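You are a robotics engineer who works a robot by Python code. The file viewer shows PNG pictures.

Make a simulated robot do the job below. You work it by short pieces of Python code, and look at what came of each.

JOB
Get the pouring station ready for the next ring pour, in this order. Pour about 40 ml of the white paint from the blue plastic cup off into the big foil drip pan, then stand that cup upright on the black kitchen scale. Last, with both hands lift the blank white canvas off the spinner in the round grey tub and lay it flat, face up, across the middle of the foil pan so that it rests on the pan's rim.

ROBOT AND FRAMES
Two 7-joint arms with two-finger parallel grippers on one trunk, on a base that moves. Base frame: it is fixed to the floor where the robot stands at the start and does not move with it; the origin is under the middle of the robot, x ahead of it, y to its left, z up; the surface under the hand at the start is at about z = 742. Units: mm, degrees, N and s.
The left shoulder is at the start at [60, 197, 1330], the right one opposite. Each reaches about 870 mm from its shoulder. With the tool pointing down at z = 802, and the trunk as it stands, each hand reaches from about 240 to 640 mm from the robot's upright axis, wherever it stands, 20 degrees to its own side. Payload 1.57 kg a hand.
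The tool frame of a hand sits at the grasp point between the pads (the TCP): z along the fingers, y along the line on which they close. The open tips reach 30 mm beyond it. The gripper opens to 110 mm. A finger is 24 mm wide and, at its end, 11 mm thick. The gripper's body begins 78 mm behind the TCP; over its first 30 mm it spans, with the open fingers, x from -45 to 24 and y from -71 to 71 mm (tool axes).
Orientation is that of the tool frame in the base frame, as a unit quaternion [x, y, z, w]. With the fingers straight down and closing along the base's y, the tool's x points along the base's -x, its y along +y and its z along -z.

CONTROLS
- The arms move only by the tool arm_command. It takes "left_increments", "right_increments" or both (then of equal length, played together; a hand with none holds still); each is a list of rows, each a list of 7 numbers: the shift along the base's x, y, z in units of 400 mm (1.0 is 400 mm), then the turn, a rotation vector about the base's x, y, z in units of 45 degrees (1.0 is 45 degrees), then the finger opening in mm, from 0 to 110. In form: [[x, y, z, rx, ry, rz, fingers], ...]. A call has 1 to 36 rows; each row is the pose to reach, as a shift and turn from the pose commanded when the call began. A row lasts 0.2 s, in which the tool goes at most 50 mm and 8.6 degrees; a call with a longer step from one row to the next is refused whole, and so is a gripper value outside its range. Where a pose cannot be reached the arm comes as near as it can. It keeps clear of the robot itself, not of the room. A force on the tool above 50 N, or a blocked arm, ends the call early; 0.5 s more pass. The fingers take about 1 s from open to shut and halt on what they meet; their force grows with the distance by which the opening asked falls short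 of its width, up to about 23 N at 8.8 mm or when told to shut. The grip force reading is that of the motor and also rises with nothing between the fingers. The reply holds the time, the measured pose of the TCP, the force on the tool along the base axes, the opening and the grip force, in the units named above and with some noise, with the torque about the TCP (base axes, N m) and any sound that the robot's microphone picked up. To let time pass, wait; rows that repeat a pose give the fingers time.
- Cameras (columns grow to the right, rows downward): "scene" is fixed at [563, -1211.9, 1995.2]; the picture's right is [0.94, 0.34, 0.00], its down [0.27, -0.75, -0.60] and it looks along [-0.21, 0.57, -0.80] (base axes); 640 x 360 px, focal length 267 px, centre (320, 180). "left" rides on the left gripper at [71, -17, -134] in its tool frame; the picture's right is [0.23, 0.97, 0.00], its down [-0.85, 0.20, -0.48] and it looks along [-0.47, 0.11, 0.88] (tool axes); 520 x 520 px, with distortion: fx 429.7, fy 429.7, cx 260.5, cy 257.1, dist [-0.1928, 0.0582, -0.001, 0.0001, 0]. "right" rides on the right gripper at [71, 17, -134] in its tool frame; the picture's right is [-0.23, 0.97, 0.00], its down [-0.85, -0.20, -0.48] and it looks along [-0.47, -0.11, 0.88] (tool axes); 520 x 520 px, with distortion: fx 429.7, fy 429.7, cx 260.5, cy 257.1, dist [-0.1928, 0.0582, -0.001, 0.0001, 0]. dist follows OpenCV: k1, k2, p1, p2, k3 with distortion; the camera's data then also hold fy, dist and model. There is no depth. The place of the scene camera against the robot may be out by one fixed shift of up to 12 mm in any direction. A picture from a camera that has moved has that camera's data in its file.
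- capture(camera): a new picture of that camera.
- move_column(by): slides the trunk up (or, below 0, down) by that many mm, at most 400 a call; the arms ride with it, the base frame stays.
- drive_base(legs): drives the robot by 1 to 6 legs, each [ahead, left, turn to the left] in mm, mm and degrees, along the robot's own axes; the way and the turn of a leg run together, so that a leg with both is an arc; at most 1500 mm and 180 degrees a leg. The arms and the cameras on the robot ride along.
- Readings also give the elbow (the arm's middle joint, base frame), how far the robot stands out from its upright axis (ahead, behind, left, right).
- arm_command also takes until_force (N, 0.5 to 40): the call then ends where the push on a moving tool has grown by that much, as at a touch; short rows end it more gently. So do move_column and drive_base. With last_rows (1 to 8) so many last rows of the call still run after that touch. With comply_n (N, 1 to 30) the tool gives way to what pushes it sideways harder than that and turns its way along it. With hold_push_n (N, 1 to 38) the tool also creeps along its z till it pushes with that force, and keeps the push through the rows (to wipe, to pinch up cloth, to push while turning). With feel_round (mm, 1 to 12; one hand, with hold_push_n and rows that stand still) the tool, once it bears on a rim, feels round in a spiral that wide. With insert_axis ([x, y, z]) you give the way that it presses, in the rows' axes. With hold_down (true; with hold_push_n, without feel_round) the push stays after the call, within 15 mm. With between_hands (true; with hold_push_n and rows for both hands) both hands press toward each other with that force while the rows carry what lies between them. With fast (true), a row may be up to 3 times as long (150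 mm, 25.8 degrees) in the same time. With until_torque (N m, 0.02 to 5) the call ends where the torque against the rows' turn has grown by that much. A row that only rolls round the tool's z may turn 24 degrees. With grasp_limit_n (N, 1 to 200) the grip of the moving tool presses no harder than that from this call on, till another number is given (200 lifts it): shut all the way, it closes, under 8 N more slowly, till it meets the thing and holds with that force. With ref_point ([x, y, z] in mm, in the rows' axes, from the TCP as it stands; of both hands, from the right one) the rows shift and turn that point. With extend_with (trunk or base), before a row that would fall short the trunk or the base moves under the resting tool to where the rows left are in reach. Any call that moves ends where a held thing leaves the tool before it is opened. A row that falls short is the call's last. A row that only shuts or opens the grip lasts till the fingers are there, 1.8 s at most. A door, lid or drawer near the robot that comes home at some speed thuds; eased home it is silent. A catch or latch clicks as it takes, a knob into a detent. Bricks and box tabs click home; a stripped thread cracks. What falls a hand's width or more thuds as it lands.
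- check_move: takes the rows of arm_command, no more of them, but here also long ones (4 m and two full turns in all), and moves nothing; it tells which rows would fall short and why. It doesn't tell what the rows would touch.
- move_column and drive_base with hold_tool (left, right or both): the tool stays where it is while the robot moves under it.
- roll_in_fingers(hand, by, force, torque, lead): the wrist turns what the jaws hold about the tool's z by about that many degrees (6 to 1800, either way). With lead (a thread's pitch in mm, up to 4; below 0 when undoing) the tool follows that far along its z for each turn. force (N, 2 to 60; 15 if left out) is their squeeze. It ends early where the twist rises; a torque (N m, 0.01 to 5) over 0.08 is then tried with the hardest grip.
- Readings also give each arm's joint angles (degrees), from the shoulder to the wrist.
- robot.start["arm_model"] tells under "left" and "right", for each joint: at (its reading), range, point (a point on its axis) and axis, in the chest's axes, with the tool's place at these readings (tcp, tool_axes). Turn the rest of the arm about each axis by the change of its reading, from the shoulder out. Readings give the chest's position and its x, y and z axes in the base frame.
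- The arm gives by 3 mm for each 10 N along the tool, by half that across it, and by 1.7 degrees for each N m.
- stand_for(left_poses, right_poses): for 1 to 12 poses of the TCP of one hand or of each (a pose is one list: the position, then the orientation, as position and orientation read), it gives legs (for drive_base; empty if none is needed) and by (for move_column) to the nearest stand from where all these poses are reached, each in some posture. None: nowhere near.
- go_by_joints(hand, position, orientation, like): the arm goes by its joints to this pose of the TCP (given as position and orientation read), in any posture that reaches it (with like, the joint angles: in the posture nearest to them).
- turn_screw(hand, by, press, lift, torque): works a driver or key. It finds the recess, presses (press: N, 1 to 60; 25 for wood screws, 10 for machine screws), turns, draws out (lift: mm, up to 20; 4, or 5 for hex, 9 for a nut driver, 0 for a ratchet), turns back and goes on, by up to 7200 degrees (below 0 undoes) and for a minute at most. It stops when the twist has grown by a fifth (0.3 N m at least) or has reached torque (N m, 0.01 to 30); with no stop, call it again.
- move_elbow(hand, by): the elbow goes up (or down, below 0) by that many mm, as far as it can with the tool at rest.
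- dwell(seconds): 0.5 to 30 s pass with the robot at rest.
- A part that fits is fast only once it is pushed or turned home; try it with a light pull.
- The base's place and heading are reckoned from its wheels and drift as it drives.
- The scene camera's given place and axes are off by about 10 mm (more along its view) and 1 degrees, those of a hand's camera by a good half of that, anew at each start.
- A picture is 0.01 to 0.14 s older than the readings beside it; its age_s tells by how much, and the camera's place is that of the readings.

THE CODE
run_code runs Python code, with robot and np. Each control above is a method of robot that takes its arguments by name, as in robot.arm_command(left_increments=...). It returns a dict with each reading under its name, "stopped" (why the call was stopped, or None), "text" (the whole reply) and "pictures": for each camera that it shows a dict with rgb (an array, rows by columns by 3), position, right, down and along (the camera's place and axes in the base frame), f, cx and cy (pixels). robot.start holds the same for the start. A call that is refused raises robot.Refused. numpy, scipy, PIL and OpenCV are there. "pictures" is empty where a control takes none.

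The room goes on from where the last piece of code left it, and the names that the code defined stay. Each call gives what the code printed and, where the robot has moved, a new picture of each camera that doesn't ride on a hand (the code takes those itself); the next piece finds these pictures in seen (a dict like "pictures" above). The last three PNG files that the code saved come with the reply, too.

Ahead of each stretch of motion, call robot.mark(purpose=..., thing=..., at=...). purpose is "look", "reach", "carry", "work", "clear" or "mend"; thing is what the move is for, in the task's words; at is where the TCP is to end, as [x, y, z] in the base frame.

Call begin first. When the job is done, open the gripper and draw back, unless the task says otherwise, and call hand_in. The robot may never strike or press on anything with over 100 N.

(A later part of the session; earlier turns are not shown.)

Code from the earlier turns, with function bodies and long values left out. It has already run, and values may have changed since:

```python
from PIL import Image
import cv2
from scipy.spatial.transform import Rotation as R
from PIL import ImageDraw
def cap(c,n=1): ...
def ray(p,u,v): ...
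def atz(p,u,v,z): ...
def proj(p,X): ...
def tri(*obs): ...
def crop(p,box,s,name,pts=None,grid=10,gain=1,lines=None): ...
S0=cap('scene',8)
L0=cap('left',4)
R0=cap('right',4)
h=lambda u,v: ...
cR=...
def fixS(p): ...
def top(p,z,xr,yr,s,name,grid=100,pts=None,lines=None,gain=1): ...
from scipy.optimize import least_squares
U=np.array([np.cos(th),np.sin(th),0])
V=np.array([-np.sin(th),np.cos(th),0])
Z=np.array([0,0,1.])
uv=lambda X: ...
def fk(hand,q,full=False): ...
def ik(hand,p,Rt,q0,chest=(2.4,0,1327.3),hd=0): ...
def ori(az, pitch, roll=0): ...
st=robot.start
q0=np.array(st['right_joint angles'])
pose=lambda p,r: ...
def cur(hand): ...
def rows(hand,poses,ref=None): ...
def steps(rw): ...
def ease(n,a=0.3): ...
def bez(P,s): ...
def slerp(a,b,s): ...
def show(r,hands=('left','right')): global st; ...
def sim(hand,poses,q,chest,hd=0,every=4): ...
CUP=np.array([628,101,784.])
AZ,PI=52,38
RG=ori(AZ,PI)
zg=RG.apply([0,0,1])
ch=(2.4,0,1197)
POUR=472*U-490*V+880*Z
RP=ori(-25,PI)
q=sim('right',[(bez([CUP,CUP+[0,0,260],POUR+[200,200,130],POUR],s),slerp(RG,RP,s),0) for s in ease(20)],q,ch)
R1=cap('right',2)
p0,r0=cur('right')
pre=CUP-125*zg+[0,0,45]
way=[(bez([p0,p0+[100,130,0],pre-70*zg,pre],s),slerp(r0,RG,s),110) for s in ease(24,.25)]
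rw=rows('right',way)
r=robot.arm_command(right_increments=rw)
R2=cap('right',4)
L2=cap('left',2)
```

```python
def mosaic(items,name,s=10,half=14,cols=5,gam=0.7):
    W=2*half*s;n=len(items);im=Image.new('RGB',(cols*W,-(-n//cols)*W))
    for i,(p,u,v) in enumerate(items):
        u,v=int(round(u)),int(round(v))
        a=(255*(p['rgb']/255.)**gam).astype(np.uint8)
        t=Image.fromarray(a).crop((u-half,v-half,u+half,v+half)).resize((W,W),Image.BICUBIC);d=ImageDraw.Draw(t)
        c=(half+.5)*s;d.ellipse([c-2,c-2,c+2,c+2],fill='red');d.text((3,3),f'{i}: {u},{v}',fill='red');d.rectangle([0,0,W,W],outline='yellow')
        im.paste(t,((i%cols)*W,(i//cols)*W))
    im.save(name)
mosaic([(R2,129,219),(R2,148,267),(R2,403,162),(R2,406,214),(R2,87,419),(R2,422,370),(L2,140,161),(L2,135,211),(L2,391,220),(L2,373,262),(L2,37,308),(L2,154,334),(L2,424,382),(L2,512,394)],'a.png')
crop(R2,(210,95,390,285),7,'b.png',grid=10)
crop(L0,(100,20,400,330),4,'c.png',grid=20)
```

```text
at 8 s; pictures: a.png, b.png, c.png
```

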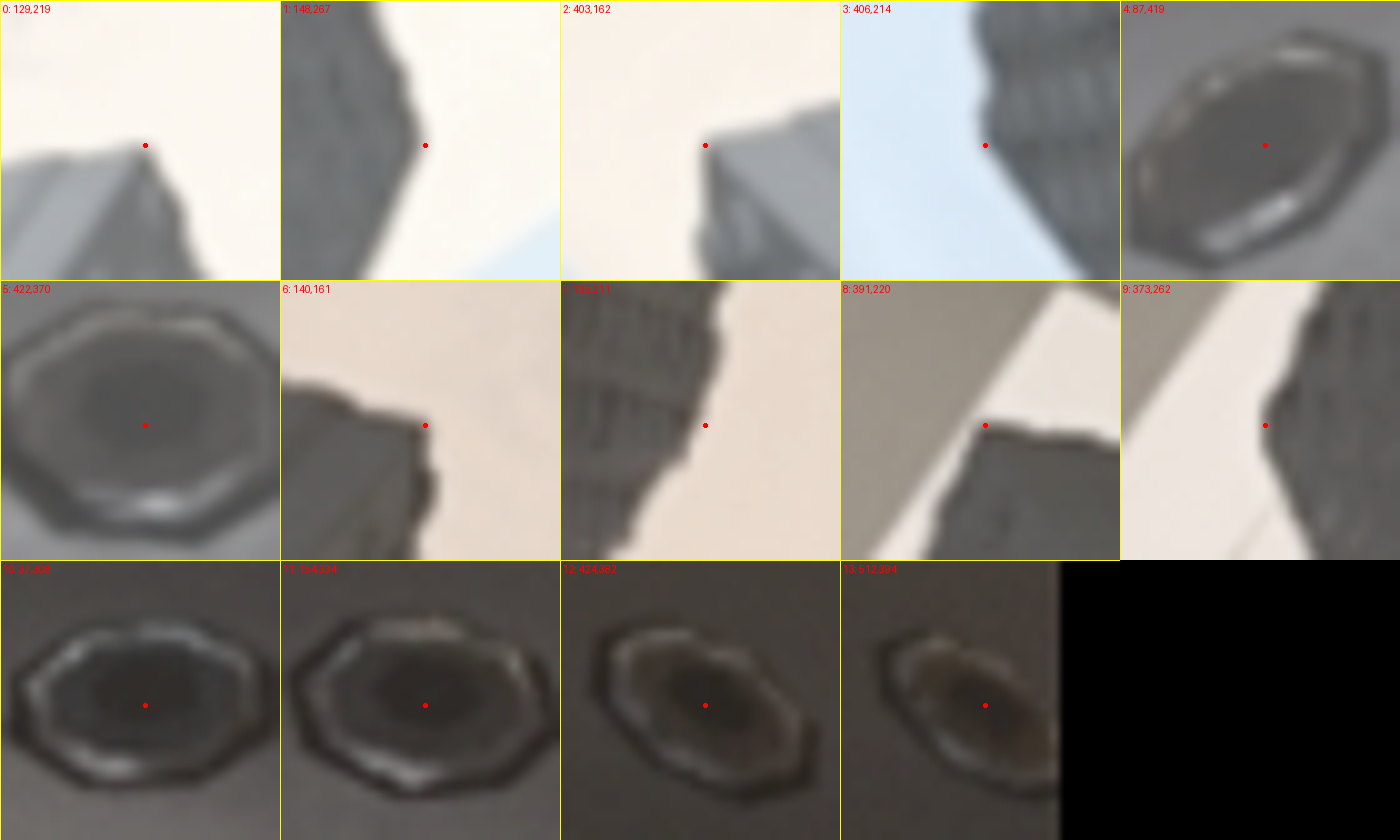

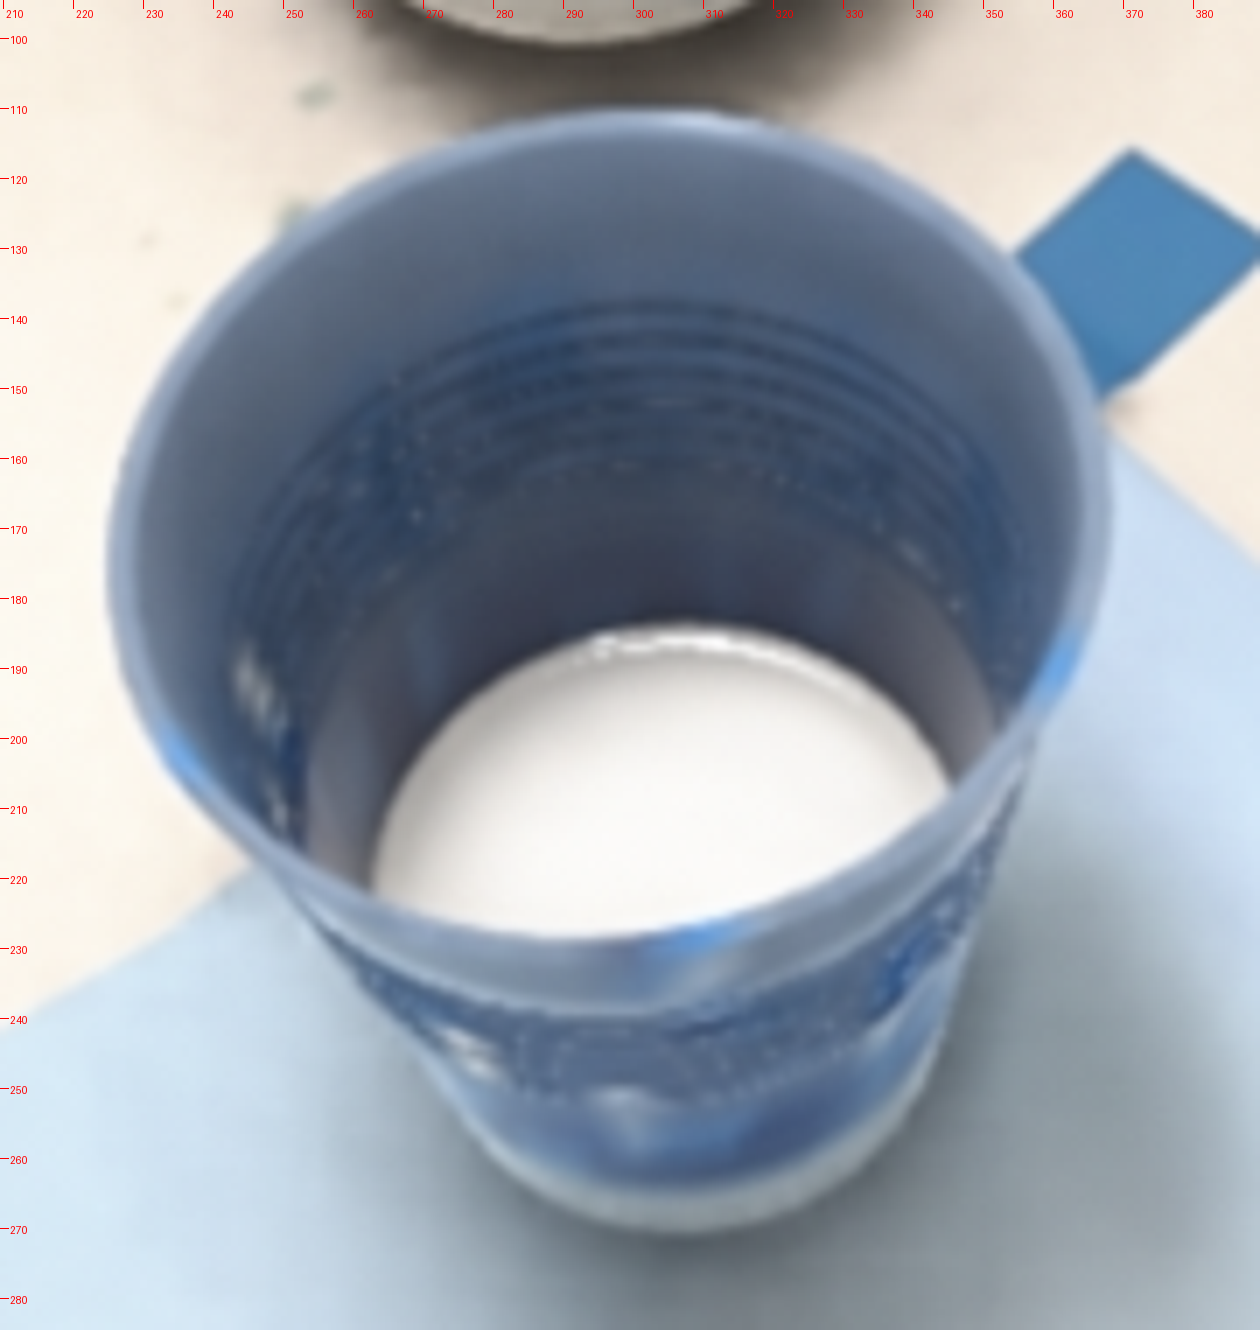

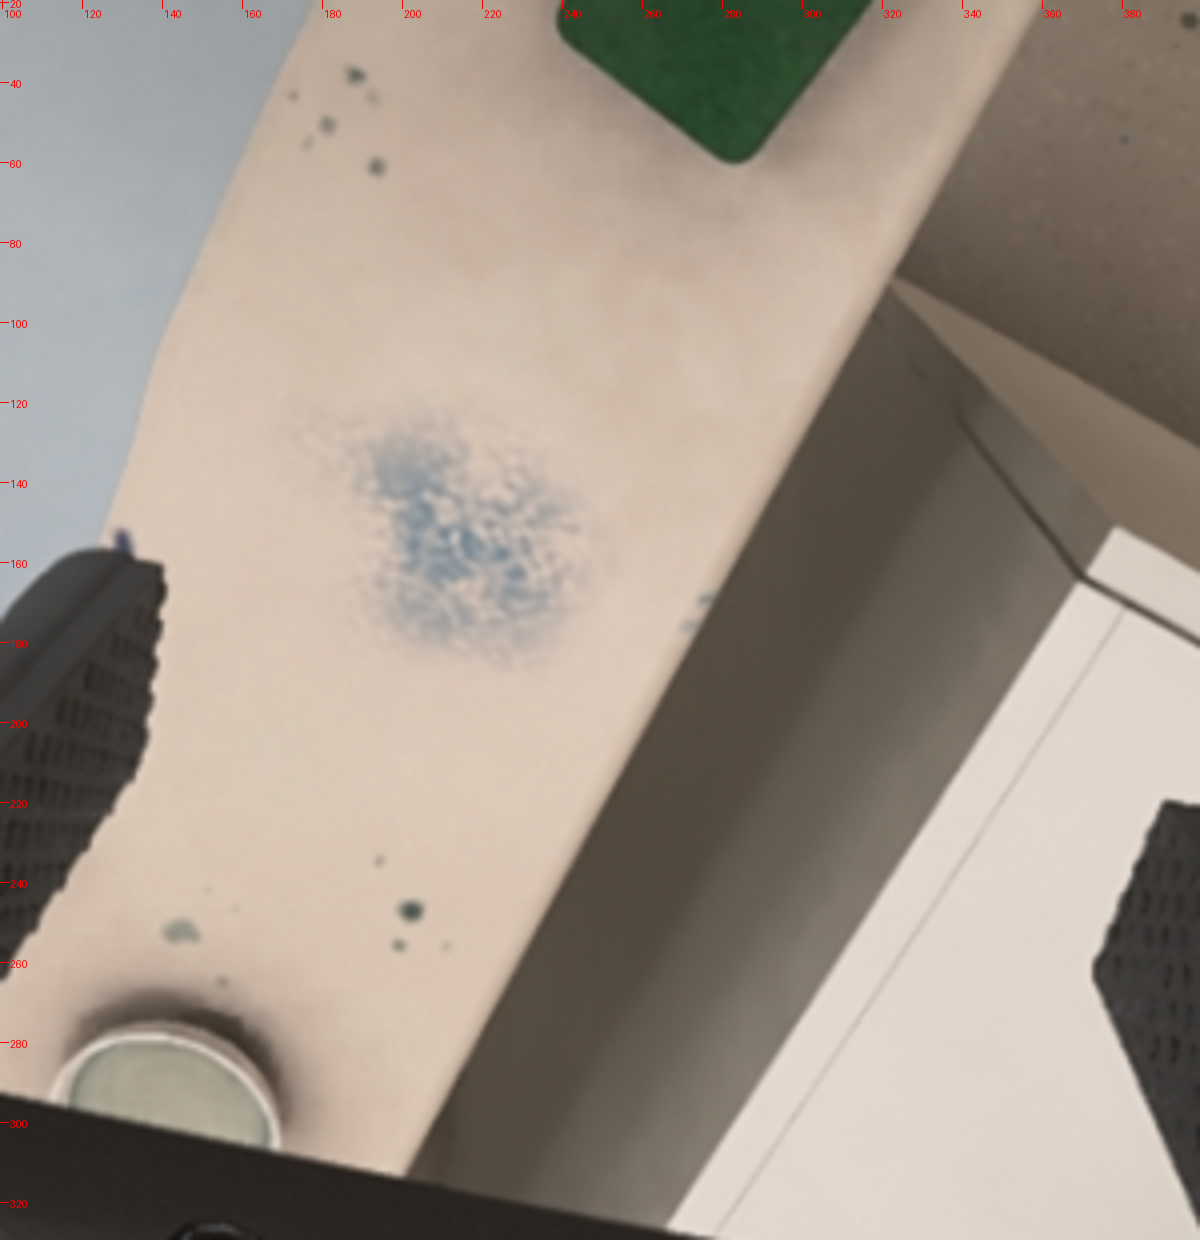

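```python
def adj(p,x):
    M=np.stack([p['right'],p['down'],p['along']],1);q=dict(p)
    q['position']=np.array(p['position'])+M@x[:3];M2=M@R.from_rotvec(np.radians(x[3:6])).as_matrix()
    q['right'],q['down'],q['along']=M2.T;return q
def blob(p,u,v,w=9):
    g=p['rgb'].astype(float).min(2)
    for it in range(3):
        a,b=int(round(u)),int(round(v))
        if a<w or b<w or a+w>=g.shape[1]: return None
        t=g[b-w:b+w+1,a-w:a+w+1];thr=(np.percentile(t,90)+t.min())/2
        n,lab,stt,cen=cv2.connectedComponentsWithStats((t<thr).astype(np.uint8))
        k=1+np.argmin(np.linalg.norm(cen[1:]-w,axis=1));u,v=cen[k]+[a-w,b-w]
    return u,v
F=[ # (z prior, obs)
(742,[('L',L0,202.2,247),('L',L2,188,302),('R',R2,179,110),('S',S0,404.5,131.5)]),
(742,[('L',L0,199.2,255.7),('R',R2,191,101)]),
(742,[('L',L0,194.3,234.5),('L',L2,177.5,287.5),('R',R2,176,127.5)]),
(742,[('L',L0,155,265),('R',R2,254.5,108)]),
(742,[('L',L0,130.3,155.5),('R',R2,171,258),('S',S0,385.7,138.8)]),
(742,[('L',L0,188.3,38.2),('L',L2,163.7,41.7)]),(742,[('L',L0,193.7,61.2),('L',L2,171.2,72),('S',S0,368.8,128.9)]),
(742,[('R',R2,371.3,115.3),('S',S0,416.8,150.6)]),(742,[('R',R2,391.7,130),('S',S0,415.8,153.2)]),
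(None,[('L',L0,378,151),('L',L2,411,188),('S',S0,382.5,107.7)]),
(742,[('R',R0,427,302.3),('S',S0,400.5,177.2)]),(742,[('R',R0,447.3,316),('S',S0,408.3,174.6)]),(742,[('R',R0,341.8,298.5),('S',S0,389.3,194)]),
]
for a,b in cR:
    o=[('R',R0,*h(*a)),('S',S0,*b)];X=atz(R0,*h(*a),764);u1=proj(R1,X)[0]
    if u1[0]>25 and u1[1]<215:
        c=blob(R1,*u1,14)
        if c: o.append(('R',R1,*c));print(u1,np.array(c))
    F.append((None,o))
TIP={'R':[((12,-55,30),(129,218.7)),((-12,-55,30),(147.8,266.5)),((12,55,30),(402.7,161.3)),((-12,55,30),(405.5,213.5))],
     'L':[((12,-55,30),(140.3,160.6)),((-12,-55,30),(134,213)),((12,55,30),(390.6,219.6)),((-12,55,30),(372.4,262.5))]}
def toolcam(p,hand):
    pp,rr=cur(hand);q=dict(p);q['position']=rr.inv().apply(p['position']-pp)
    for k in ['right','down','along']:q[k]=rr.inv().apply(p[k])
    return q
TC={'R':toolcam(R2,'right'),'L':toolcam(L2,'left')}
def BA(wt=0.7):
    X0=np.array([tri(*[(p,u,v) for c,p,u,v in o])[0] for z,o in F])
    def f(x):
        C={'S':x[:6],'L':x[6:12],'R':x[12:18]};e=[x[:6]/[8,8,12,.7,.7,.7],x[6:12]/[4,4,7,.5,.5,.5],x[12:18]/[4,4,7,.5,.5,.5]]
        for (z,o),X in zip(F,x[18:].reshape(-1,3)):
            if z:e.append([(X[2]-z)/1.])
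            for c,p,u,v in o:e.append((proj(adj(p,C[c]),X)[0]-[u,v])/(.4 if c=='S' else 1))
        for c in TIP:
            for X,w in TIP[c]:e.append((proj(adj(TC[c],C[c]),X)[0]-w)*wt)
        return np.concatenate(e)
    s=least_squares(f,np.r_[np.zeros(18),X0.ravel()]);print(s.x[:18].reshape(3,6),np.sqrt(np.mean(s.fun**2)),np.abs(s.fun).max(),s.fun[-16:]/wt)
    return {'S':s.x[:6],'L':s.x[6:12],'R':s.x[12:18]},s.x[18:].reshape(-1,3)
BA(0.01);CAL,XF=BA();print(XF)
```

```text
[154.46 116.84] [156.62 117.48]
[ 66.65 132.95] [ 67.22 134.1 ]
[ 59.12 155.95] [ 59.74 157.47]
[ 36.15 146.68] [ 36.77 147.65]
[ 35.2  213.45] [ 36.09 214.6 ]
[[  0.77  -0.16   7.11  -0.04   0.27   0.39]
 [ -0.7    6.95 -10.04  -0.48   0.2   -0.24]
 [ -5.16   0.77   0.48  -0.33   0.17   0.05]] 0.33769869093509003 1.7383423166642271 [ 6.32  3.38  6.63  3.49 -4.58  3.21 -2.53  4.96  0.37 -5.73  0.72 -7.37
 -6.52 -9.38 -6.22 -7.11]
[[ 3.7   2.02 17.25 -0.05  0.26  0.1 ]
 [-0.99  2.7  -5.28 -0.65 -0.14 -0.37]
 [-4.39  1.87  6.02 -0.31  0.17 -0.19]] 0.49625441880046944 1.4377362498270836 [ 0.79 -0.74  1.7   1.04 -1.67 -1.87  0.22  1.88  0.49  0.29  0.88 -0.43
 -0.01 -1.87 -0.56  1.04]
[[ 648.74  259.2   741.63]
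 [ 663.44  256.77  741.95]
 [ 632.82  245.35  741.43]
 [ 692.46  198.54  742.04]
 [ 543.59  148.58  741.93]
 [ 392.57  197.    741.96]
 [ 416.09  207.4   741.78]
 [ 747.87  109.93  741.83]
 [ 745.52   86.81  741.8 ]
 [ 461.85  438.71  760.16]
 [ 688.27 -138.87  742.05]
 [ 727.59 -103.28  741.9 ]
 [ 647.61 -278.71  741.81]
 [ 288.16 -431.62  770.72]
 [ 280.   -524.27  769.81]
 [ 300.07 -541.55  769.93]
 [ 266.04 -575.95  770.35]
 [ 284.05 -562.24  769.22]
 [ 449.04 -500.31  772.29]
 [ 351.96 -596.26  769.17]
 [ 291.9  -690.9   769.04]
 [ 356.82 -686.12  769.23]
 [ 331.7  -669.19  769.11]
 [ 400.29 -659.33  770.29]]
at 8 s; pictures: none, as the robot has not moved
```

```python
S=adj(S0,CAL['S']);aR=lambda p:adj(p,CAL['R']);aL=lambda p:adj(p,CAL['L'])
cz=lambda x,y,box=(210,95),s=7:(box[0]+x/s-.5,box[1]+y/s-.5)
rim=[cz(*q) for q in [(105,565),(135,430),(215,300),(320,205),(470,133),(650,106),(800,132),(920,187),(1015,262),(1095,400),(1114,505),(1095,620),(125,670)]]
rin=[cz(*q) for q in [(135,565),(650,130),(1082,505),(560,940),(380,902),(750,905),(950,795),(200,755),(290,848)]]
base=[cz(*q) for q in [(490,1140),(570,1205),(680,1234),(790,1215),(880,1150),(922,1090)]]
liq=[cz(*q) for q in [(373,880),(400,790),(470,705),(560,648),(690,622),(800,645),(890,702),(948,780)]]
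def circ(c,r,z,n=90): 
    t=np.linspace(0,2*np.pi,n);return np.stack([c[0]+r*np.cos(t),c[1]+r*np.sin(t),np.full(n,z)],1)
def cres(p,pts,c,r,z): return np.array([np.linalg.norm(atz(p,*q,z)[:2]-c[:2])-r for q in pts])
rimL=[cz(*q,(0,140),6) for q in [(47,520),(62,450),(100,408),(160,385),(55,585)]]
for pp in [R2,aR(R2)]:
    f=lambda x:np.r_[cres(pp,rim,x,x[2],x[3]),cres(pp,rin,x,x[4],x[3]),cres(pp,base,x,x[5],743),cres(pp,liq,x,x[6],x[7]),0.5*cres(aL(L0),rimL,x,x[2],x[3]),proj(S,[x[0],x[1],x[3]])[0]-[399.9,138.2]]
    s=least_squares(f,[628,101,40,827,38,28,30,770]);print(s.x,s.fun.round(1))
cx=s.x
crop(R2,(210,95,390,285),6,'b.png',lines=[proj(pp,circ(cx,cx[2],cx[3])),proj(pp,circ(cx,cx[5],743)),proj(pp,circ(cx,cx[6],cx[7]))])
```

```text
[631.53  75.58  41.66 839.36  38.9   27.6   30.44 771.62] [-0.3 -0.4 -0.3  0.2  0.6  0.6  0.1 -0.3 -0.2 -0.3 -0.2 -0.3 -0.8 -0.1
  0.7  0.1  0.3  0.1 -0.3  0.2 -0.6 -0.4 -0.3 -0.2  0.1  0.3 -0.   0.
  0.2  0.2 -0.2  0.   0.2 -0.1 -0.2 -0.1 -0.5  1.1  1.9  2.2 -1.5  1.
  0.4]
[625.33  75.67  40.07 839.48  37.82  26.56  29.71 772.24] [ 0.2 -0.2 -0.2  0.1  0.4  0.4 -0.1 -0.3 -0.1 -0.1  0.  -0.1 -0.2 -0.1
  0.1 -0.2  0.4  0.3 -0.2  0.2 -0.3 -0.1 -0.2 -0.3 -0.   0.2  0.   0.3
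  0.2  0.1 -0.2 -0.   0.2 -0.  -0.2 -0.1 -0.3  0.2  0.3  0.2 -0.2  0.
  0.2]
at 8 s; pictures: b.png
```

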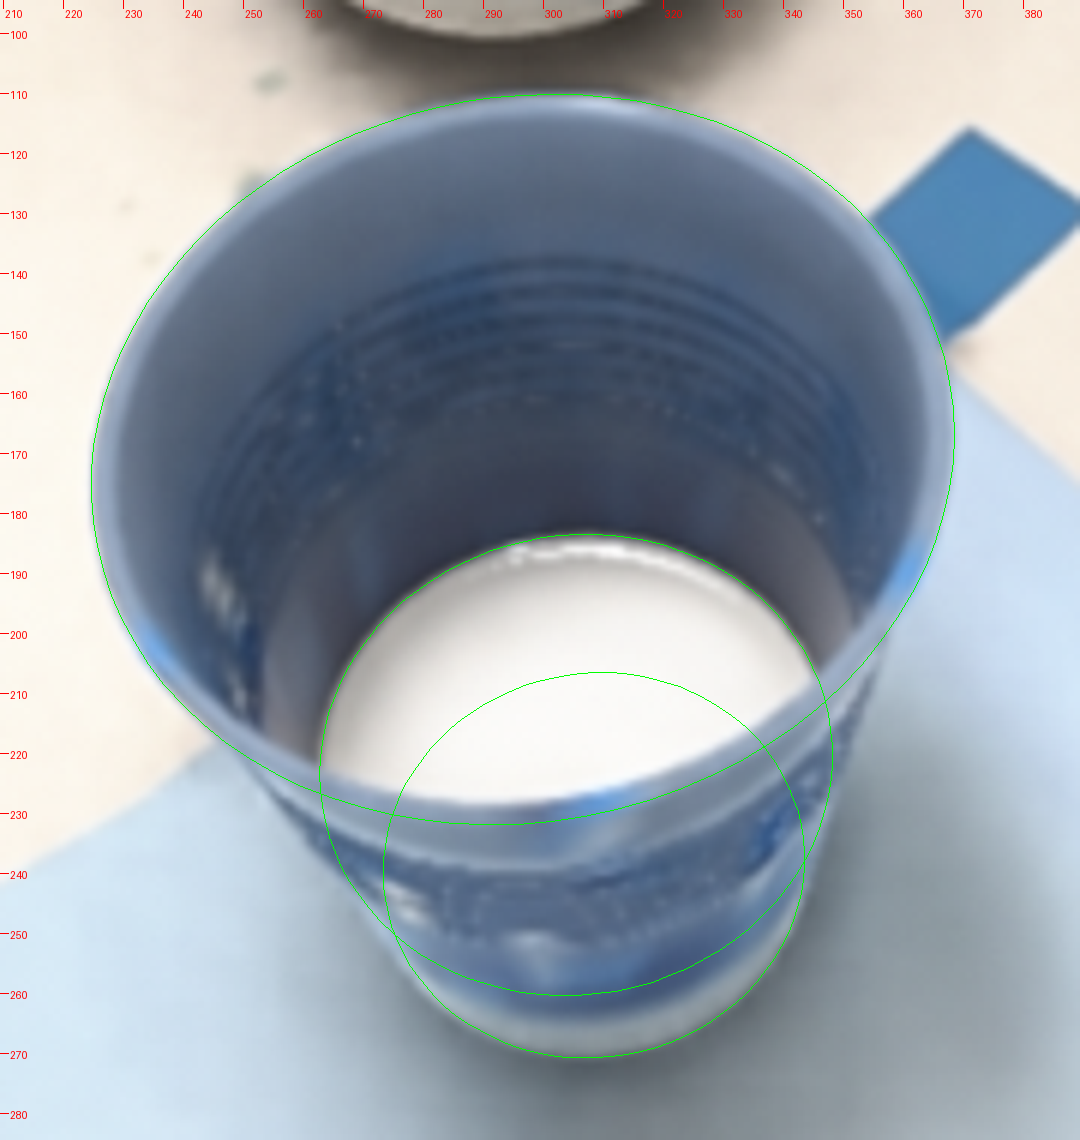

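```python
CUP=np.array([625.5,75.7,785.]);hf=np.array([np.cos(np.radians(AZ)),np.sin(np.radians(AZ)),0]);hl=np.cross(Z,hf)
robot.mark(purpose='reach',thing='blue plastic cup',at=[float(x) for x in CUP])
p0,r0=cur('right');lat=(p0-CUP)@hl
way=[]
for s in ease(12):
    k=min(1,s/0.3);k=k*(2-k)
    way.append((bez([p0-lat*hl,CUP-62*hf+55*Z,CUP],s)+lat*(1-k)*hl,slerp(r0,RG,s),110))
rw=rows('right',way);print(steps(rw))
show(robot.arm_command(right_increments=rw),['right'])
R3=cap('right',4);pp=aR(R3)
crop(R3,(0,0,520,520),2,'a.png',grid=20,lines=[proj(pp,circ(cx,cx[2],cx[3])),proj(pp,circ(cx,cx[6],cx[7]))])
```

```text
(np.float64(17.9222411395703), np.float64(0.03544683049718945))
stopped None t 10.6 base [-2.3, 1.1, 0.2] chest [3.9, 2.3, 1198.9]
right [[628.0, 76.0, 784.8], [0.808, 0.394, 0.394, -0.191], [0.0, 0.5, 0.3], [0.04, 0.02, 0.01], 110.0, 0.0, [-7.5, 82.6, 10.9, 75.7, 123.5, 29.7, 14.6]]
right joints allow a turn about the tool's z of [240.0, -80.0]
at 11 s; pictures: scene, a.png
```

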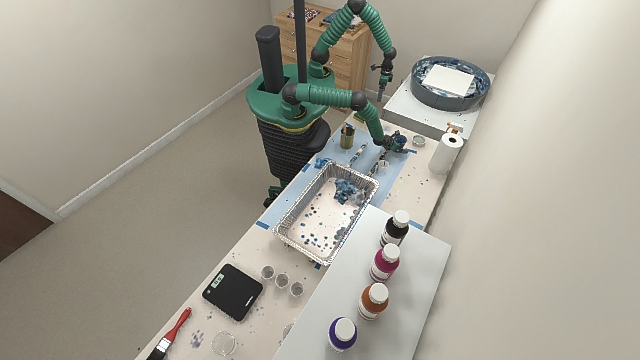

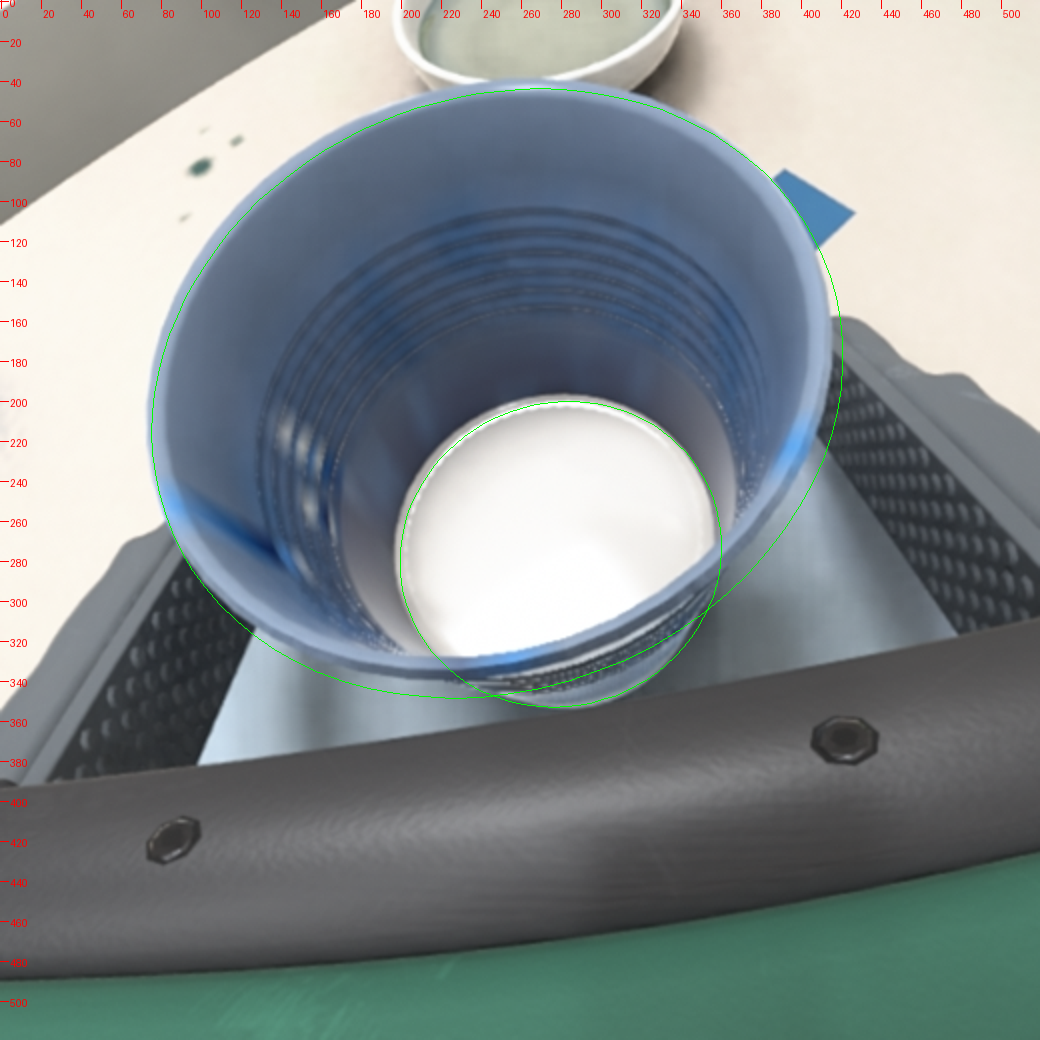

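```python
rim3=[h(*q) for q in [(147,420),(170,305),(250,185),(380,103),(540,77),(680,110),(772,180),(820,260),(833,340),(810,450),(730,565),(600,650),(450,679),(330,662),(256,627),(170,520)]]
s=least_squares(lambda x:cres(pp,rim3,x,x[2],839.4),[625,76,40]);print(s.x,s.fun.round(1))
p0,r0=cur('right');d=np.r_[s.x[:2]-p0[:2],0];print(d@hf,d@hl)
d=hl*np.clip(d@hl,-4,4)
way=[(p0+d*.6,r0,100),(p0+d,r0,90),(p0+d,r0,0),(p0+d,r0,0)]
show(robot.arm_command(right_increments=rows('right',way),grasp_limit_n=8),['right'])
R4=cap('right',4);st4=st
crop(R4,(0,0,520,520),2,'a.png',grid=20)
```

```text
[626.26  78.1   40.55] [-0.4 -0.3  0.7  0.7 -0.2 -0.4 -0.4 -0.1  0.   0.1  0.2  0.3  0.1  0.
  0.1 -0.5]
0.582473324945193 2.6686944881166594
stopped None t 14.5 base [-2.3, 1.1, 0.2] chest [3.7, 2.2, 1198.9]
right [[626.6, 76.8, 783.6], [0.807, 0.395, 0.394, -0.192], [0.4, 0.8, 2.1], [0.01, 0.02, -0.04], 65.9, 6.7, [-7.5, 82.4, 11.0, 76.1, 124.0, 29.9, 14.0]]
left_mean force [0.04, -0.09, -0.16]
right_mean force [-0.1, -0.1, 1.34]
right joints allow a turn about the tool's z of [240.0, -80.0]
at 14 s; pictures: scene, a.png
```

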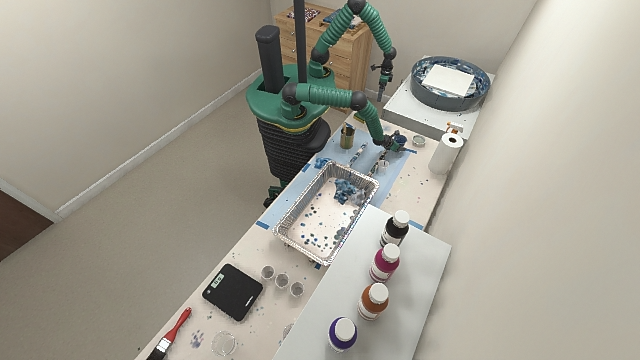

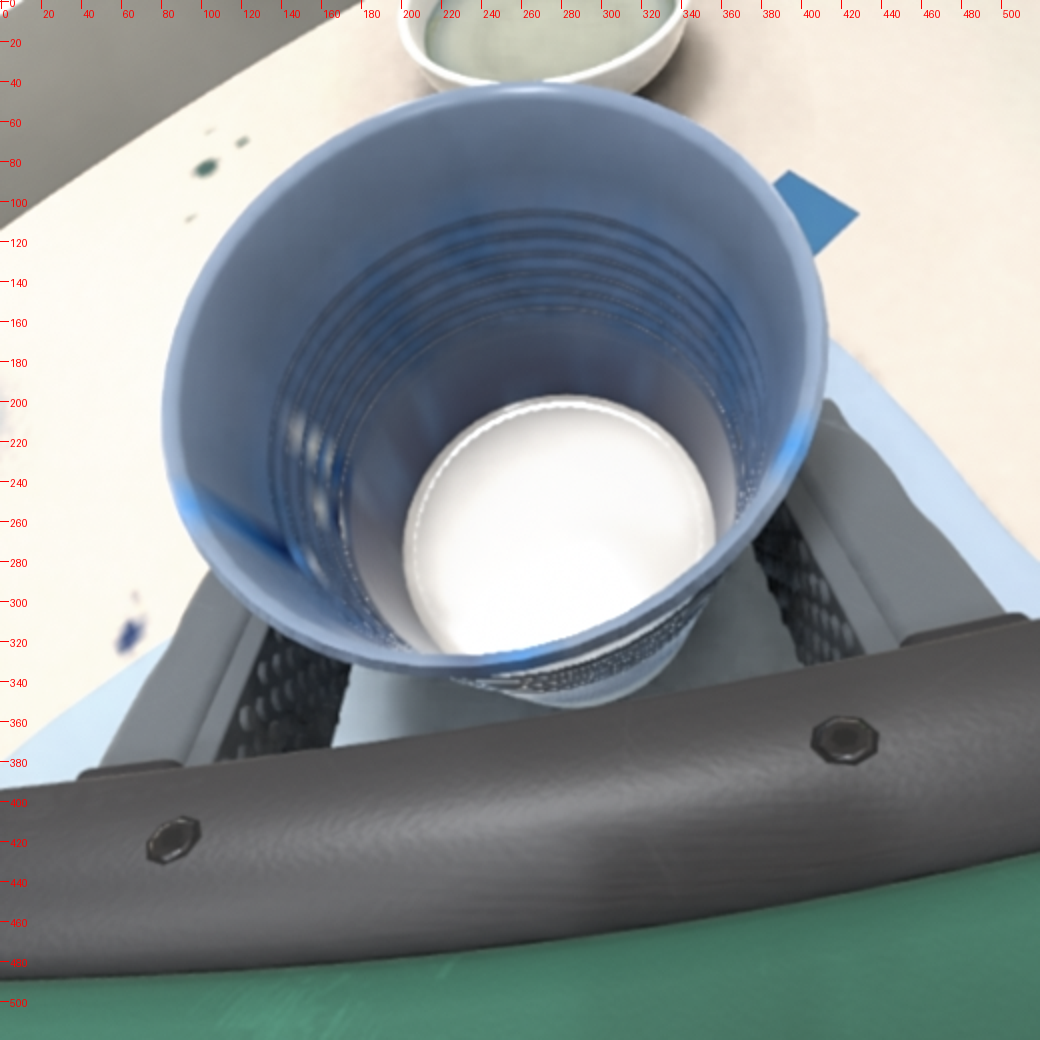

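```python
H=97.4;HB=2.5
rad=lambda hh:29.7+(hh-30.2)*(37.8-29.7)/(H-30.2)
hs=np.linspace(HB,H,400)
def vol(tilt,d):
    # liquid where  h*cos - x*sin < d  (x toward the lip), cup frame from outer bottom
    t=np.radians(max(tilt,0.01));r_=rad(hs);a=np.clip((hs*np.cos(t)-d)/np.sin(t)/r_,-1,1)
    return np.trapezoid(r_**2*(np.arccos(a)-a*np.sqrt(1-a*a)),hs)/1000 if hasattr(np,'trapezoid') else np.trapz(r_**2*(np.arccos(a)-a*np.sqrt(1-a*a)),hs)/1000
dlip=lambda t:H*np.cos(np.radians(t))-37.8*np.sin(np.radians(t))
print(vol(0,30.2))
for t in range(54,80,2):print(t,round(vol(t,dlip(t)),1),round(vol(t,dlip(t)+2),1))
p0,r0=cur('right')
NC=r0.inv().apply(Z)   # cup axis in tool frame
POUR=485*U-470*V+875*Z;AZP=5;RP=ori(AZP,PI)
P_=[p0,p0+[0,0,150],p0+[0,-20,215],POUR+[60,250,85],POUR+[5,20,85],POUR]
ss=np.linspace(0,1,400);pts=np.array([bez(P_,s) for s in ss]);L_=np.r_[0,np.cumsum(np.linalg.norm(np.diff(pts,axis=0),axis=1))]
way=[(bez(P_,np.interp(s*L_[-1],L_,ss)),slerp(r0,RP,np.clip((s-.05)/.95,0,1)),0) for s in ease(32)]
rw=rows('right',way);print(steps(rw));print([uv(w[0]).round() for w in way[::2]])
print(robot.check_move(right_increments=rw)['text'])
```

```text
68.47979803982544
54 124.8 135.9
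56 113.8 125.2
58 102.3 113.8
60 90.8 102.2
62 79.5 90.7
64 68.7 79.5
66 58.3 68.7
68 48.5 58.4
70 39.3 48.7
72 30.8 39.5
74 22.9 31.0
76 15.9 23.2
78 9.7 16.2
(np.float64(36.573665418854986), np.float64(2.214387095207406))
[array([595., 212., 786.]), array([595., 211., 801.]), array([595., 210., 831.]), array([593., 198., 875.]), array([585., 157., 919.]), array([571.,  91., 944.]), array([557.,  20., 955.]), array([543., -51., 960.]), array([ 529., -123.,  960.]), array([ 517., -195.,  957.]), array([ 506., -267.,  950.]), array([ 496., -338.,  940.]), array([ 490., -397.,  927.]), array([ 486., -439.,  910.]), array([ 485., -463.,  890.]), array([ 485., -470.,  877.])]
every row is in reach
at 14 s; pictures: scene
```

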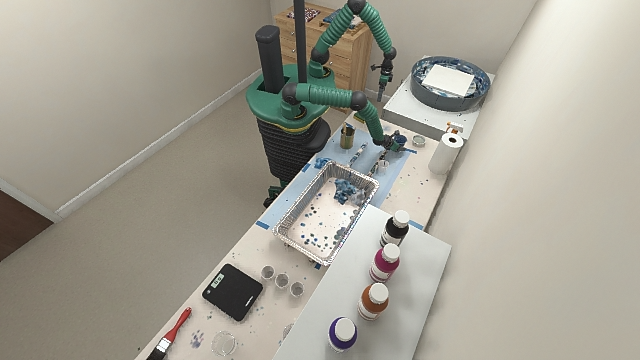

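```python
robot.mark(purpose='carry',thing='blue plastic cup to the foil drip pan',at=[float(x) for x in POUR])
show(robot.arm_command(right_increments=rw),['right'])
r=robot.dwell(seconds=3);show(r,['right'])
R5=cap('right',4);st5=st
crop(R5,(0,0,520,520),2,'a.png',grid=20)
```

```text
stopped None t 21.8 base [-2.3, 1.1, 0.2] chest [0.8, -2.0, 1197.1]
right [[367.6, -566.4, 876.5], [0.897, 0.037, 0.439, -0.02], [0.2, -0.4, -0.7], [0.01, 0.01, -0.02], 65.8, 6.6, [55.5, 64.0, -20.6, 104.4, 101.7, 66.6, 20.6]]
right joints allow a turn about the tool's z of [150.0, -230.0]
stopped None t 24.8 base [-2.3, 1.1, 0.2] chest [0.8, -2.1, 1197.1]
right [[367.5, -566.4, 876.3], [0.897, 0.037, 0.439, -0.021], [-0.2, 0.8, -0.9], [0.0, 0.01, -0.01], 65.8, 7.1, [55.5, 64.0, -20.7, 104.4, 101.7, 66.6, 20.6]]
left_mean force [0.07, 0.08, -0.05]
right_mean force [-0.11, 0.2, -0.76]
at 25 s; pictures: scene, a.png
```

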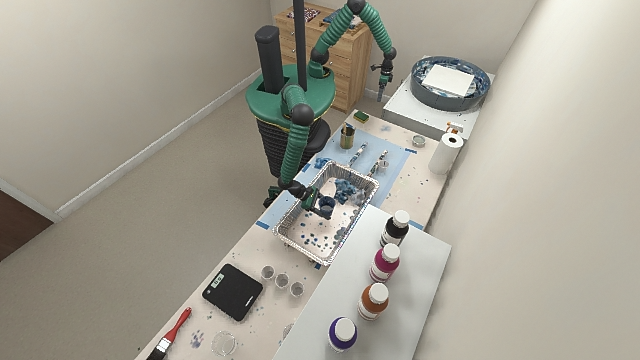

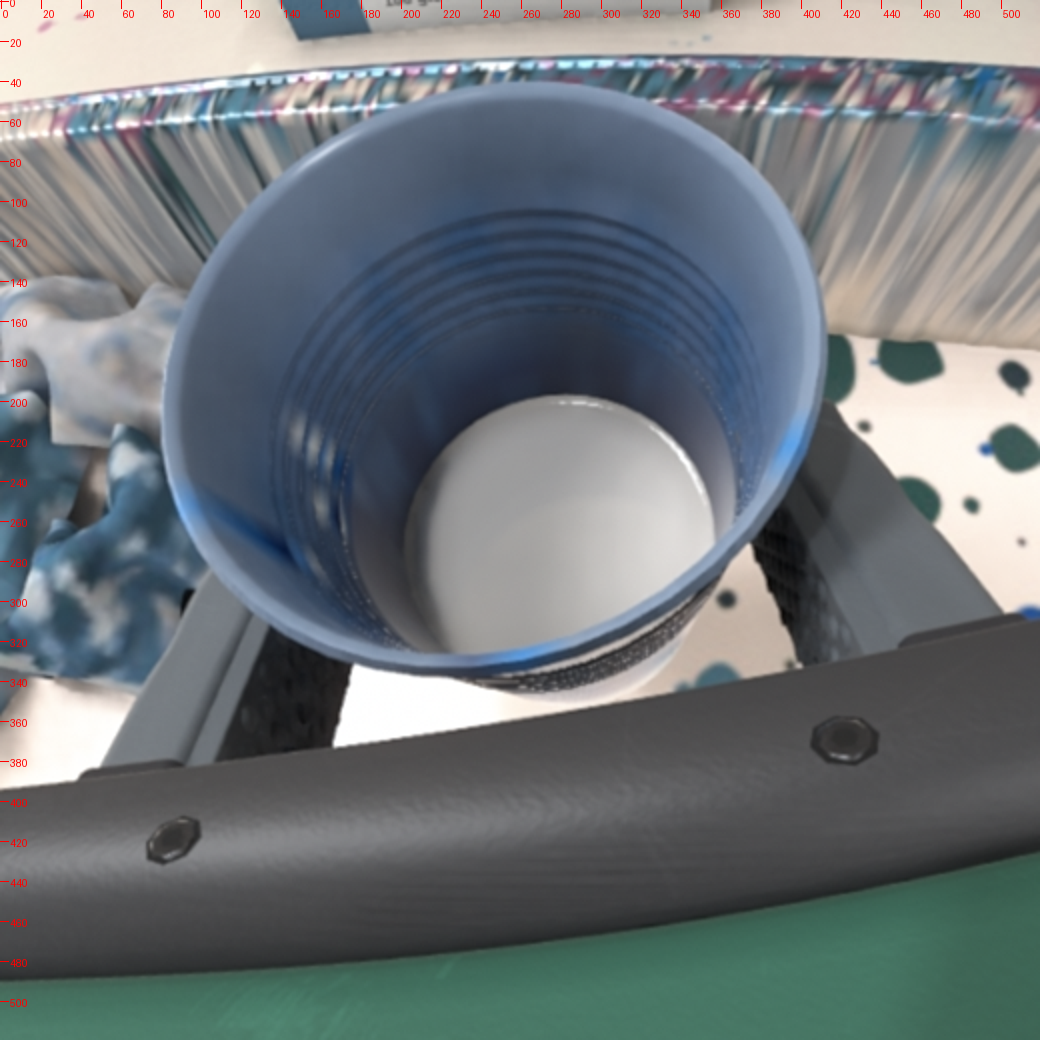

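```python
robot.mark(purpose='work',thing='pour white paint from the blue cup into the foil pan',at=[float(x) for x in POUR])
tilt=lambda r:np.degrees(np.arccos(r.apply(NC)[2]))
from scipy.optimize import brentq
def tip_rows(t,n,hold=0):
    p0,r0=cur('right')
    lo=0 if tilt(r0)<t else -60
    ph=brentq(lambda a:tilt(r0*R.from_euler('z',a,degrees=True))-t,lo,(120 if tilt(r0)<10 else 50) if lo==0 else 0)
    w=[(p0,r0*R.from_euler('z',ph*s,degrees=True),0) for s in ease(n)]
    return rows('right',w+[w[-1]]*hold)
rw=tip_rows(61,17);print(steps(rw));c=robot.check_move(right_increments=tip_rows(76,22))['text'];print(c)
if c.startswith('every'):
    show(robot.arm_command(right_increments=rw),['right']);print(tilt(cur('right')[1]))
R6=cap('right',2);st6=st
crop(R6,(0,0,520,520),2,'a.png',grid=20)
```

```text
(np.float64(0.0), np.float64(6.689138336932466))
every row is in reach
stopped None t 28.9 base [-2.3, 1.1, 0.2] chest [0.8, -2.1, 1197.3]
right [[370.5, -566.4, 875.2], [0.716, -0.544, 0.323, -0.296], [0.0, -0.5, -0.8], [0.02, 0.01, 0.01], 65.8, 6.6, [59.1, 63.0, -16.3, 104.2, 99.1, 62.9, 99.5]]
right joints allow a turn about the tool's z of [70.0, -310.0]
60.72690010713232
at 29 s; pictures: scene, a.png
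```

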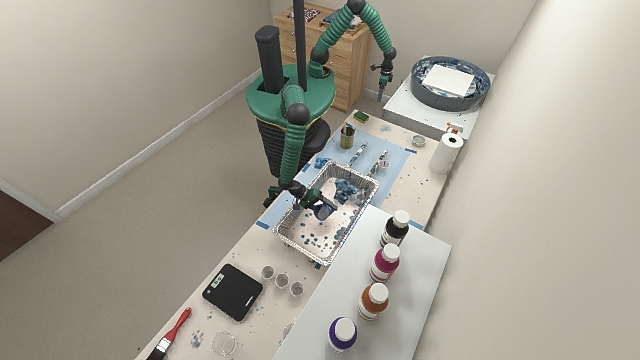

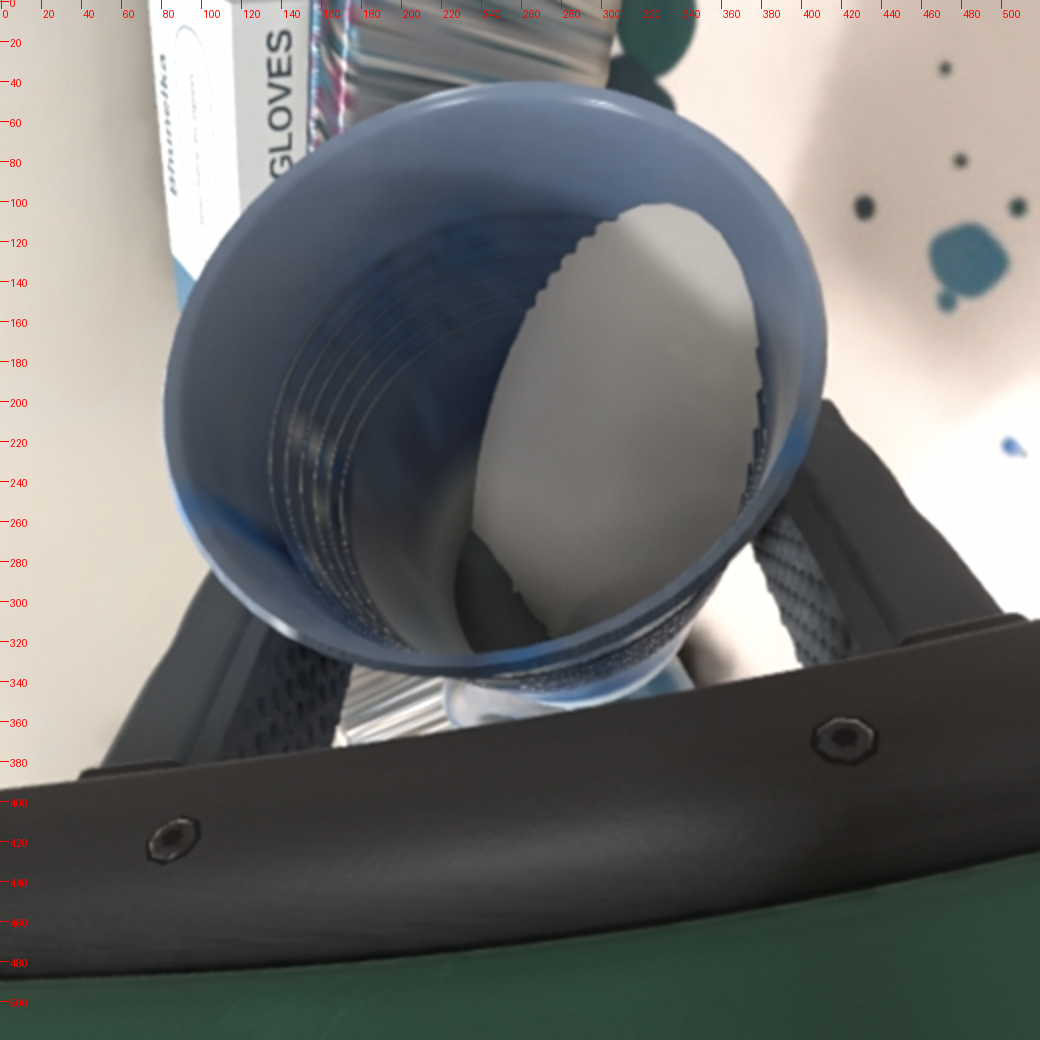

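```python
# cup frame fixed to the camera: use R4 (upright on table)
p4=aR(R4);pT4=np.array(st4['right_position']);rT4=R.from_quat(st4['right_orientation'])
rim4=[h(*q) for q in [(162,410),(185,300),(258,187),(385,106),(535,81),(680,114),(768,183),(815,262),(828,340),(807,447),(735,553),(450,677),(335,659),(265,625),(183,520)]]
liq4=[h(*q) for q in [(403,555),(420,482),(470,425),(565,393),(650,418),(700,470),(716,530),(415,610),(442,650)]]
def loc(X):d=X-pT4;return np.array([d@hf,d@hl,X[2]-742])
def er(pts,x,r,z):
    Q=np.array([loc(atz(p4,*q,z)) for q in pts]);return np.hypot(Q[:,0]-x[0],(Q[:,1]-x[1])/x[2])-r
s=least_squares(lambda x:np.r_[er(rim4,x,x[3],839.4),er(liq4,x,x[4],x[5])],[0,0,1,40,30,772]);print(s.x,s.fun.round(1));E=s.x
def cupW(a,b,hh): return pT4*[1,1,0]+np.outer(E[0]+a,hf)+np.outer(E[1]+b*E[2],hl)+np.outer(742+hh,Z)
def outline(stx,Vml):
    g=rT4.apply(R.from_quat(stx['right_orientation']).inv().apply(-Z));t=np.degrees(np.arccos(-g[2]));e=np.array([g@hf,g@hl]);e/=np.linalg.norm(e)
    d=brentq(lambda d:vol(t,d)-Vml,-40,90);tr=np.radians(t)
    a=np.linspace(0,2*np.pi,180);c=np.cos(a);k=rad(1)-rad(0)
    hh=(d+rad(0)*c*np.sin(tr))/(np.cos(tr)-k*c*np.sin(tr));h2=np.clip(hh,HB,H);ok=hh==h2
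    x=rad(h2)*c;y=rad(h2)*np.sin(a);x,y,h2=x[ok],y[ok],h2[ok]
    P=proj(p4,cupW(x*e[0]-y*e[1],x*e[1]+y*e[0],h2));return np.vstack([P,P[:1]])
a=np.linspace(0,2*np.pi,90)
crop(R6,(190,60,430,350),4,'a.png',gain=1.5,grid=20,lines=[outline(st6,68.5),outline(st6,60),proj(p4,cupW(rad(HB)*np.cos(a),rad(HB)*np.sin(a),a*0+HB))])
crop(R6,(190,60,430,350),4,'b.png',gain=2,grid=20)
```

```text
[ -1.64   0.38   0.96  39.72  29.84 771.88] [-0.2 -0.1  0.7  0.3 -0.6 -0.4 -0.3  0.1  0.1  0.  -0.3 -0.1  0.2  0.5
  0.  -0.1 -0.1 -0.2  0.1  0.1  0.5  0.2 -0.2 -0.3]
at 29 s; pictures: a.png, b.png
```

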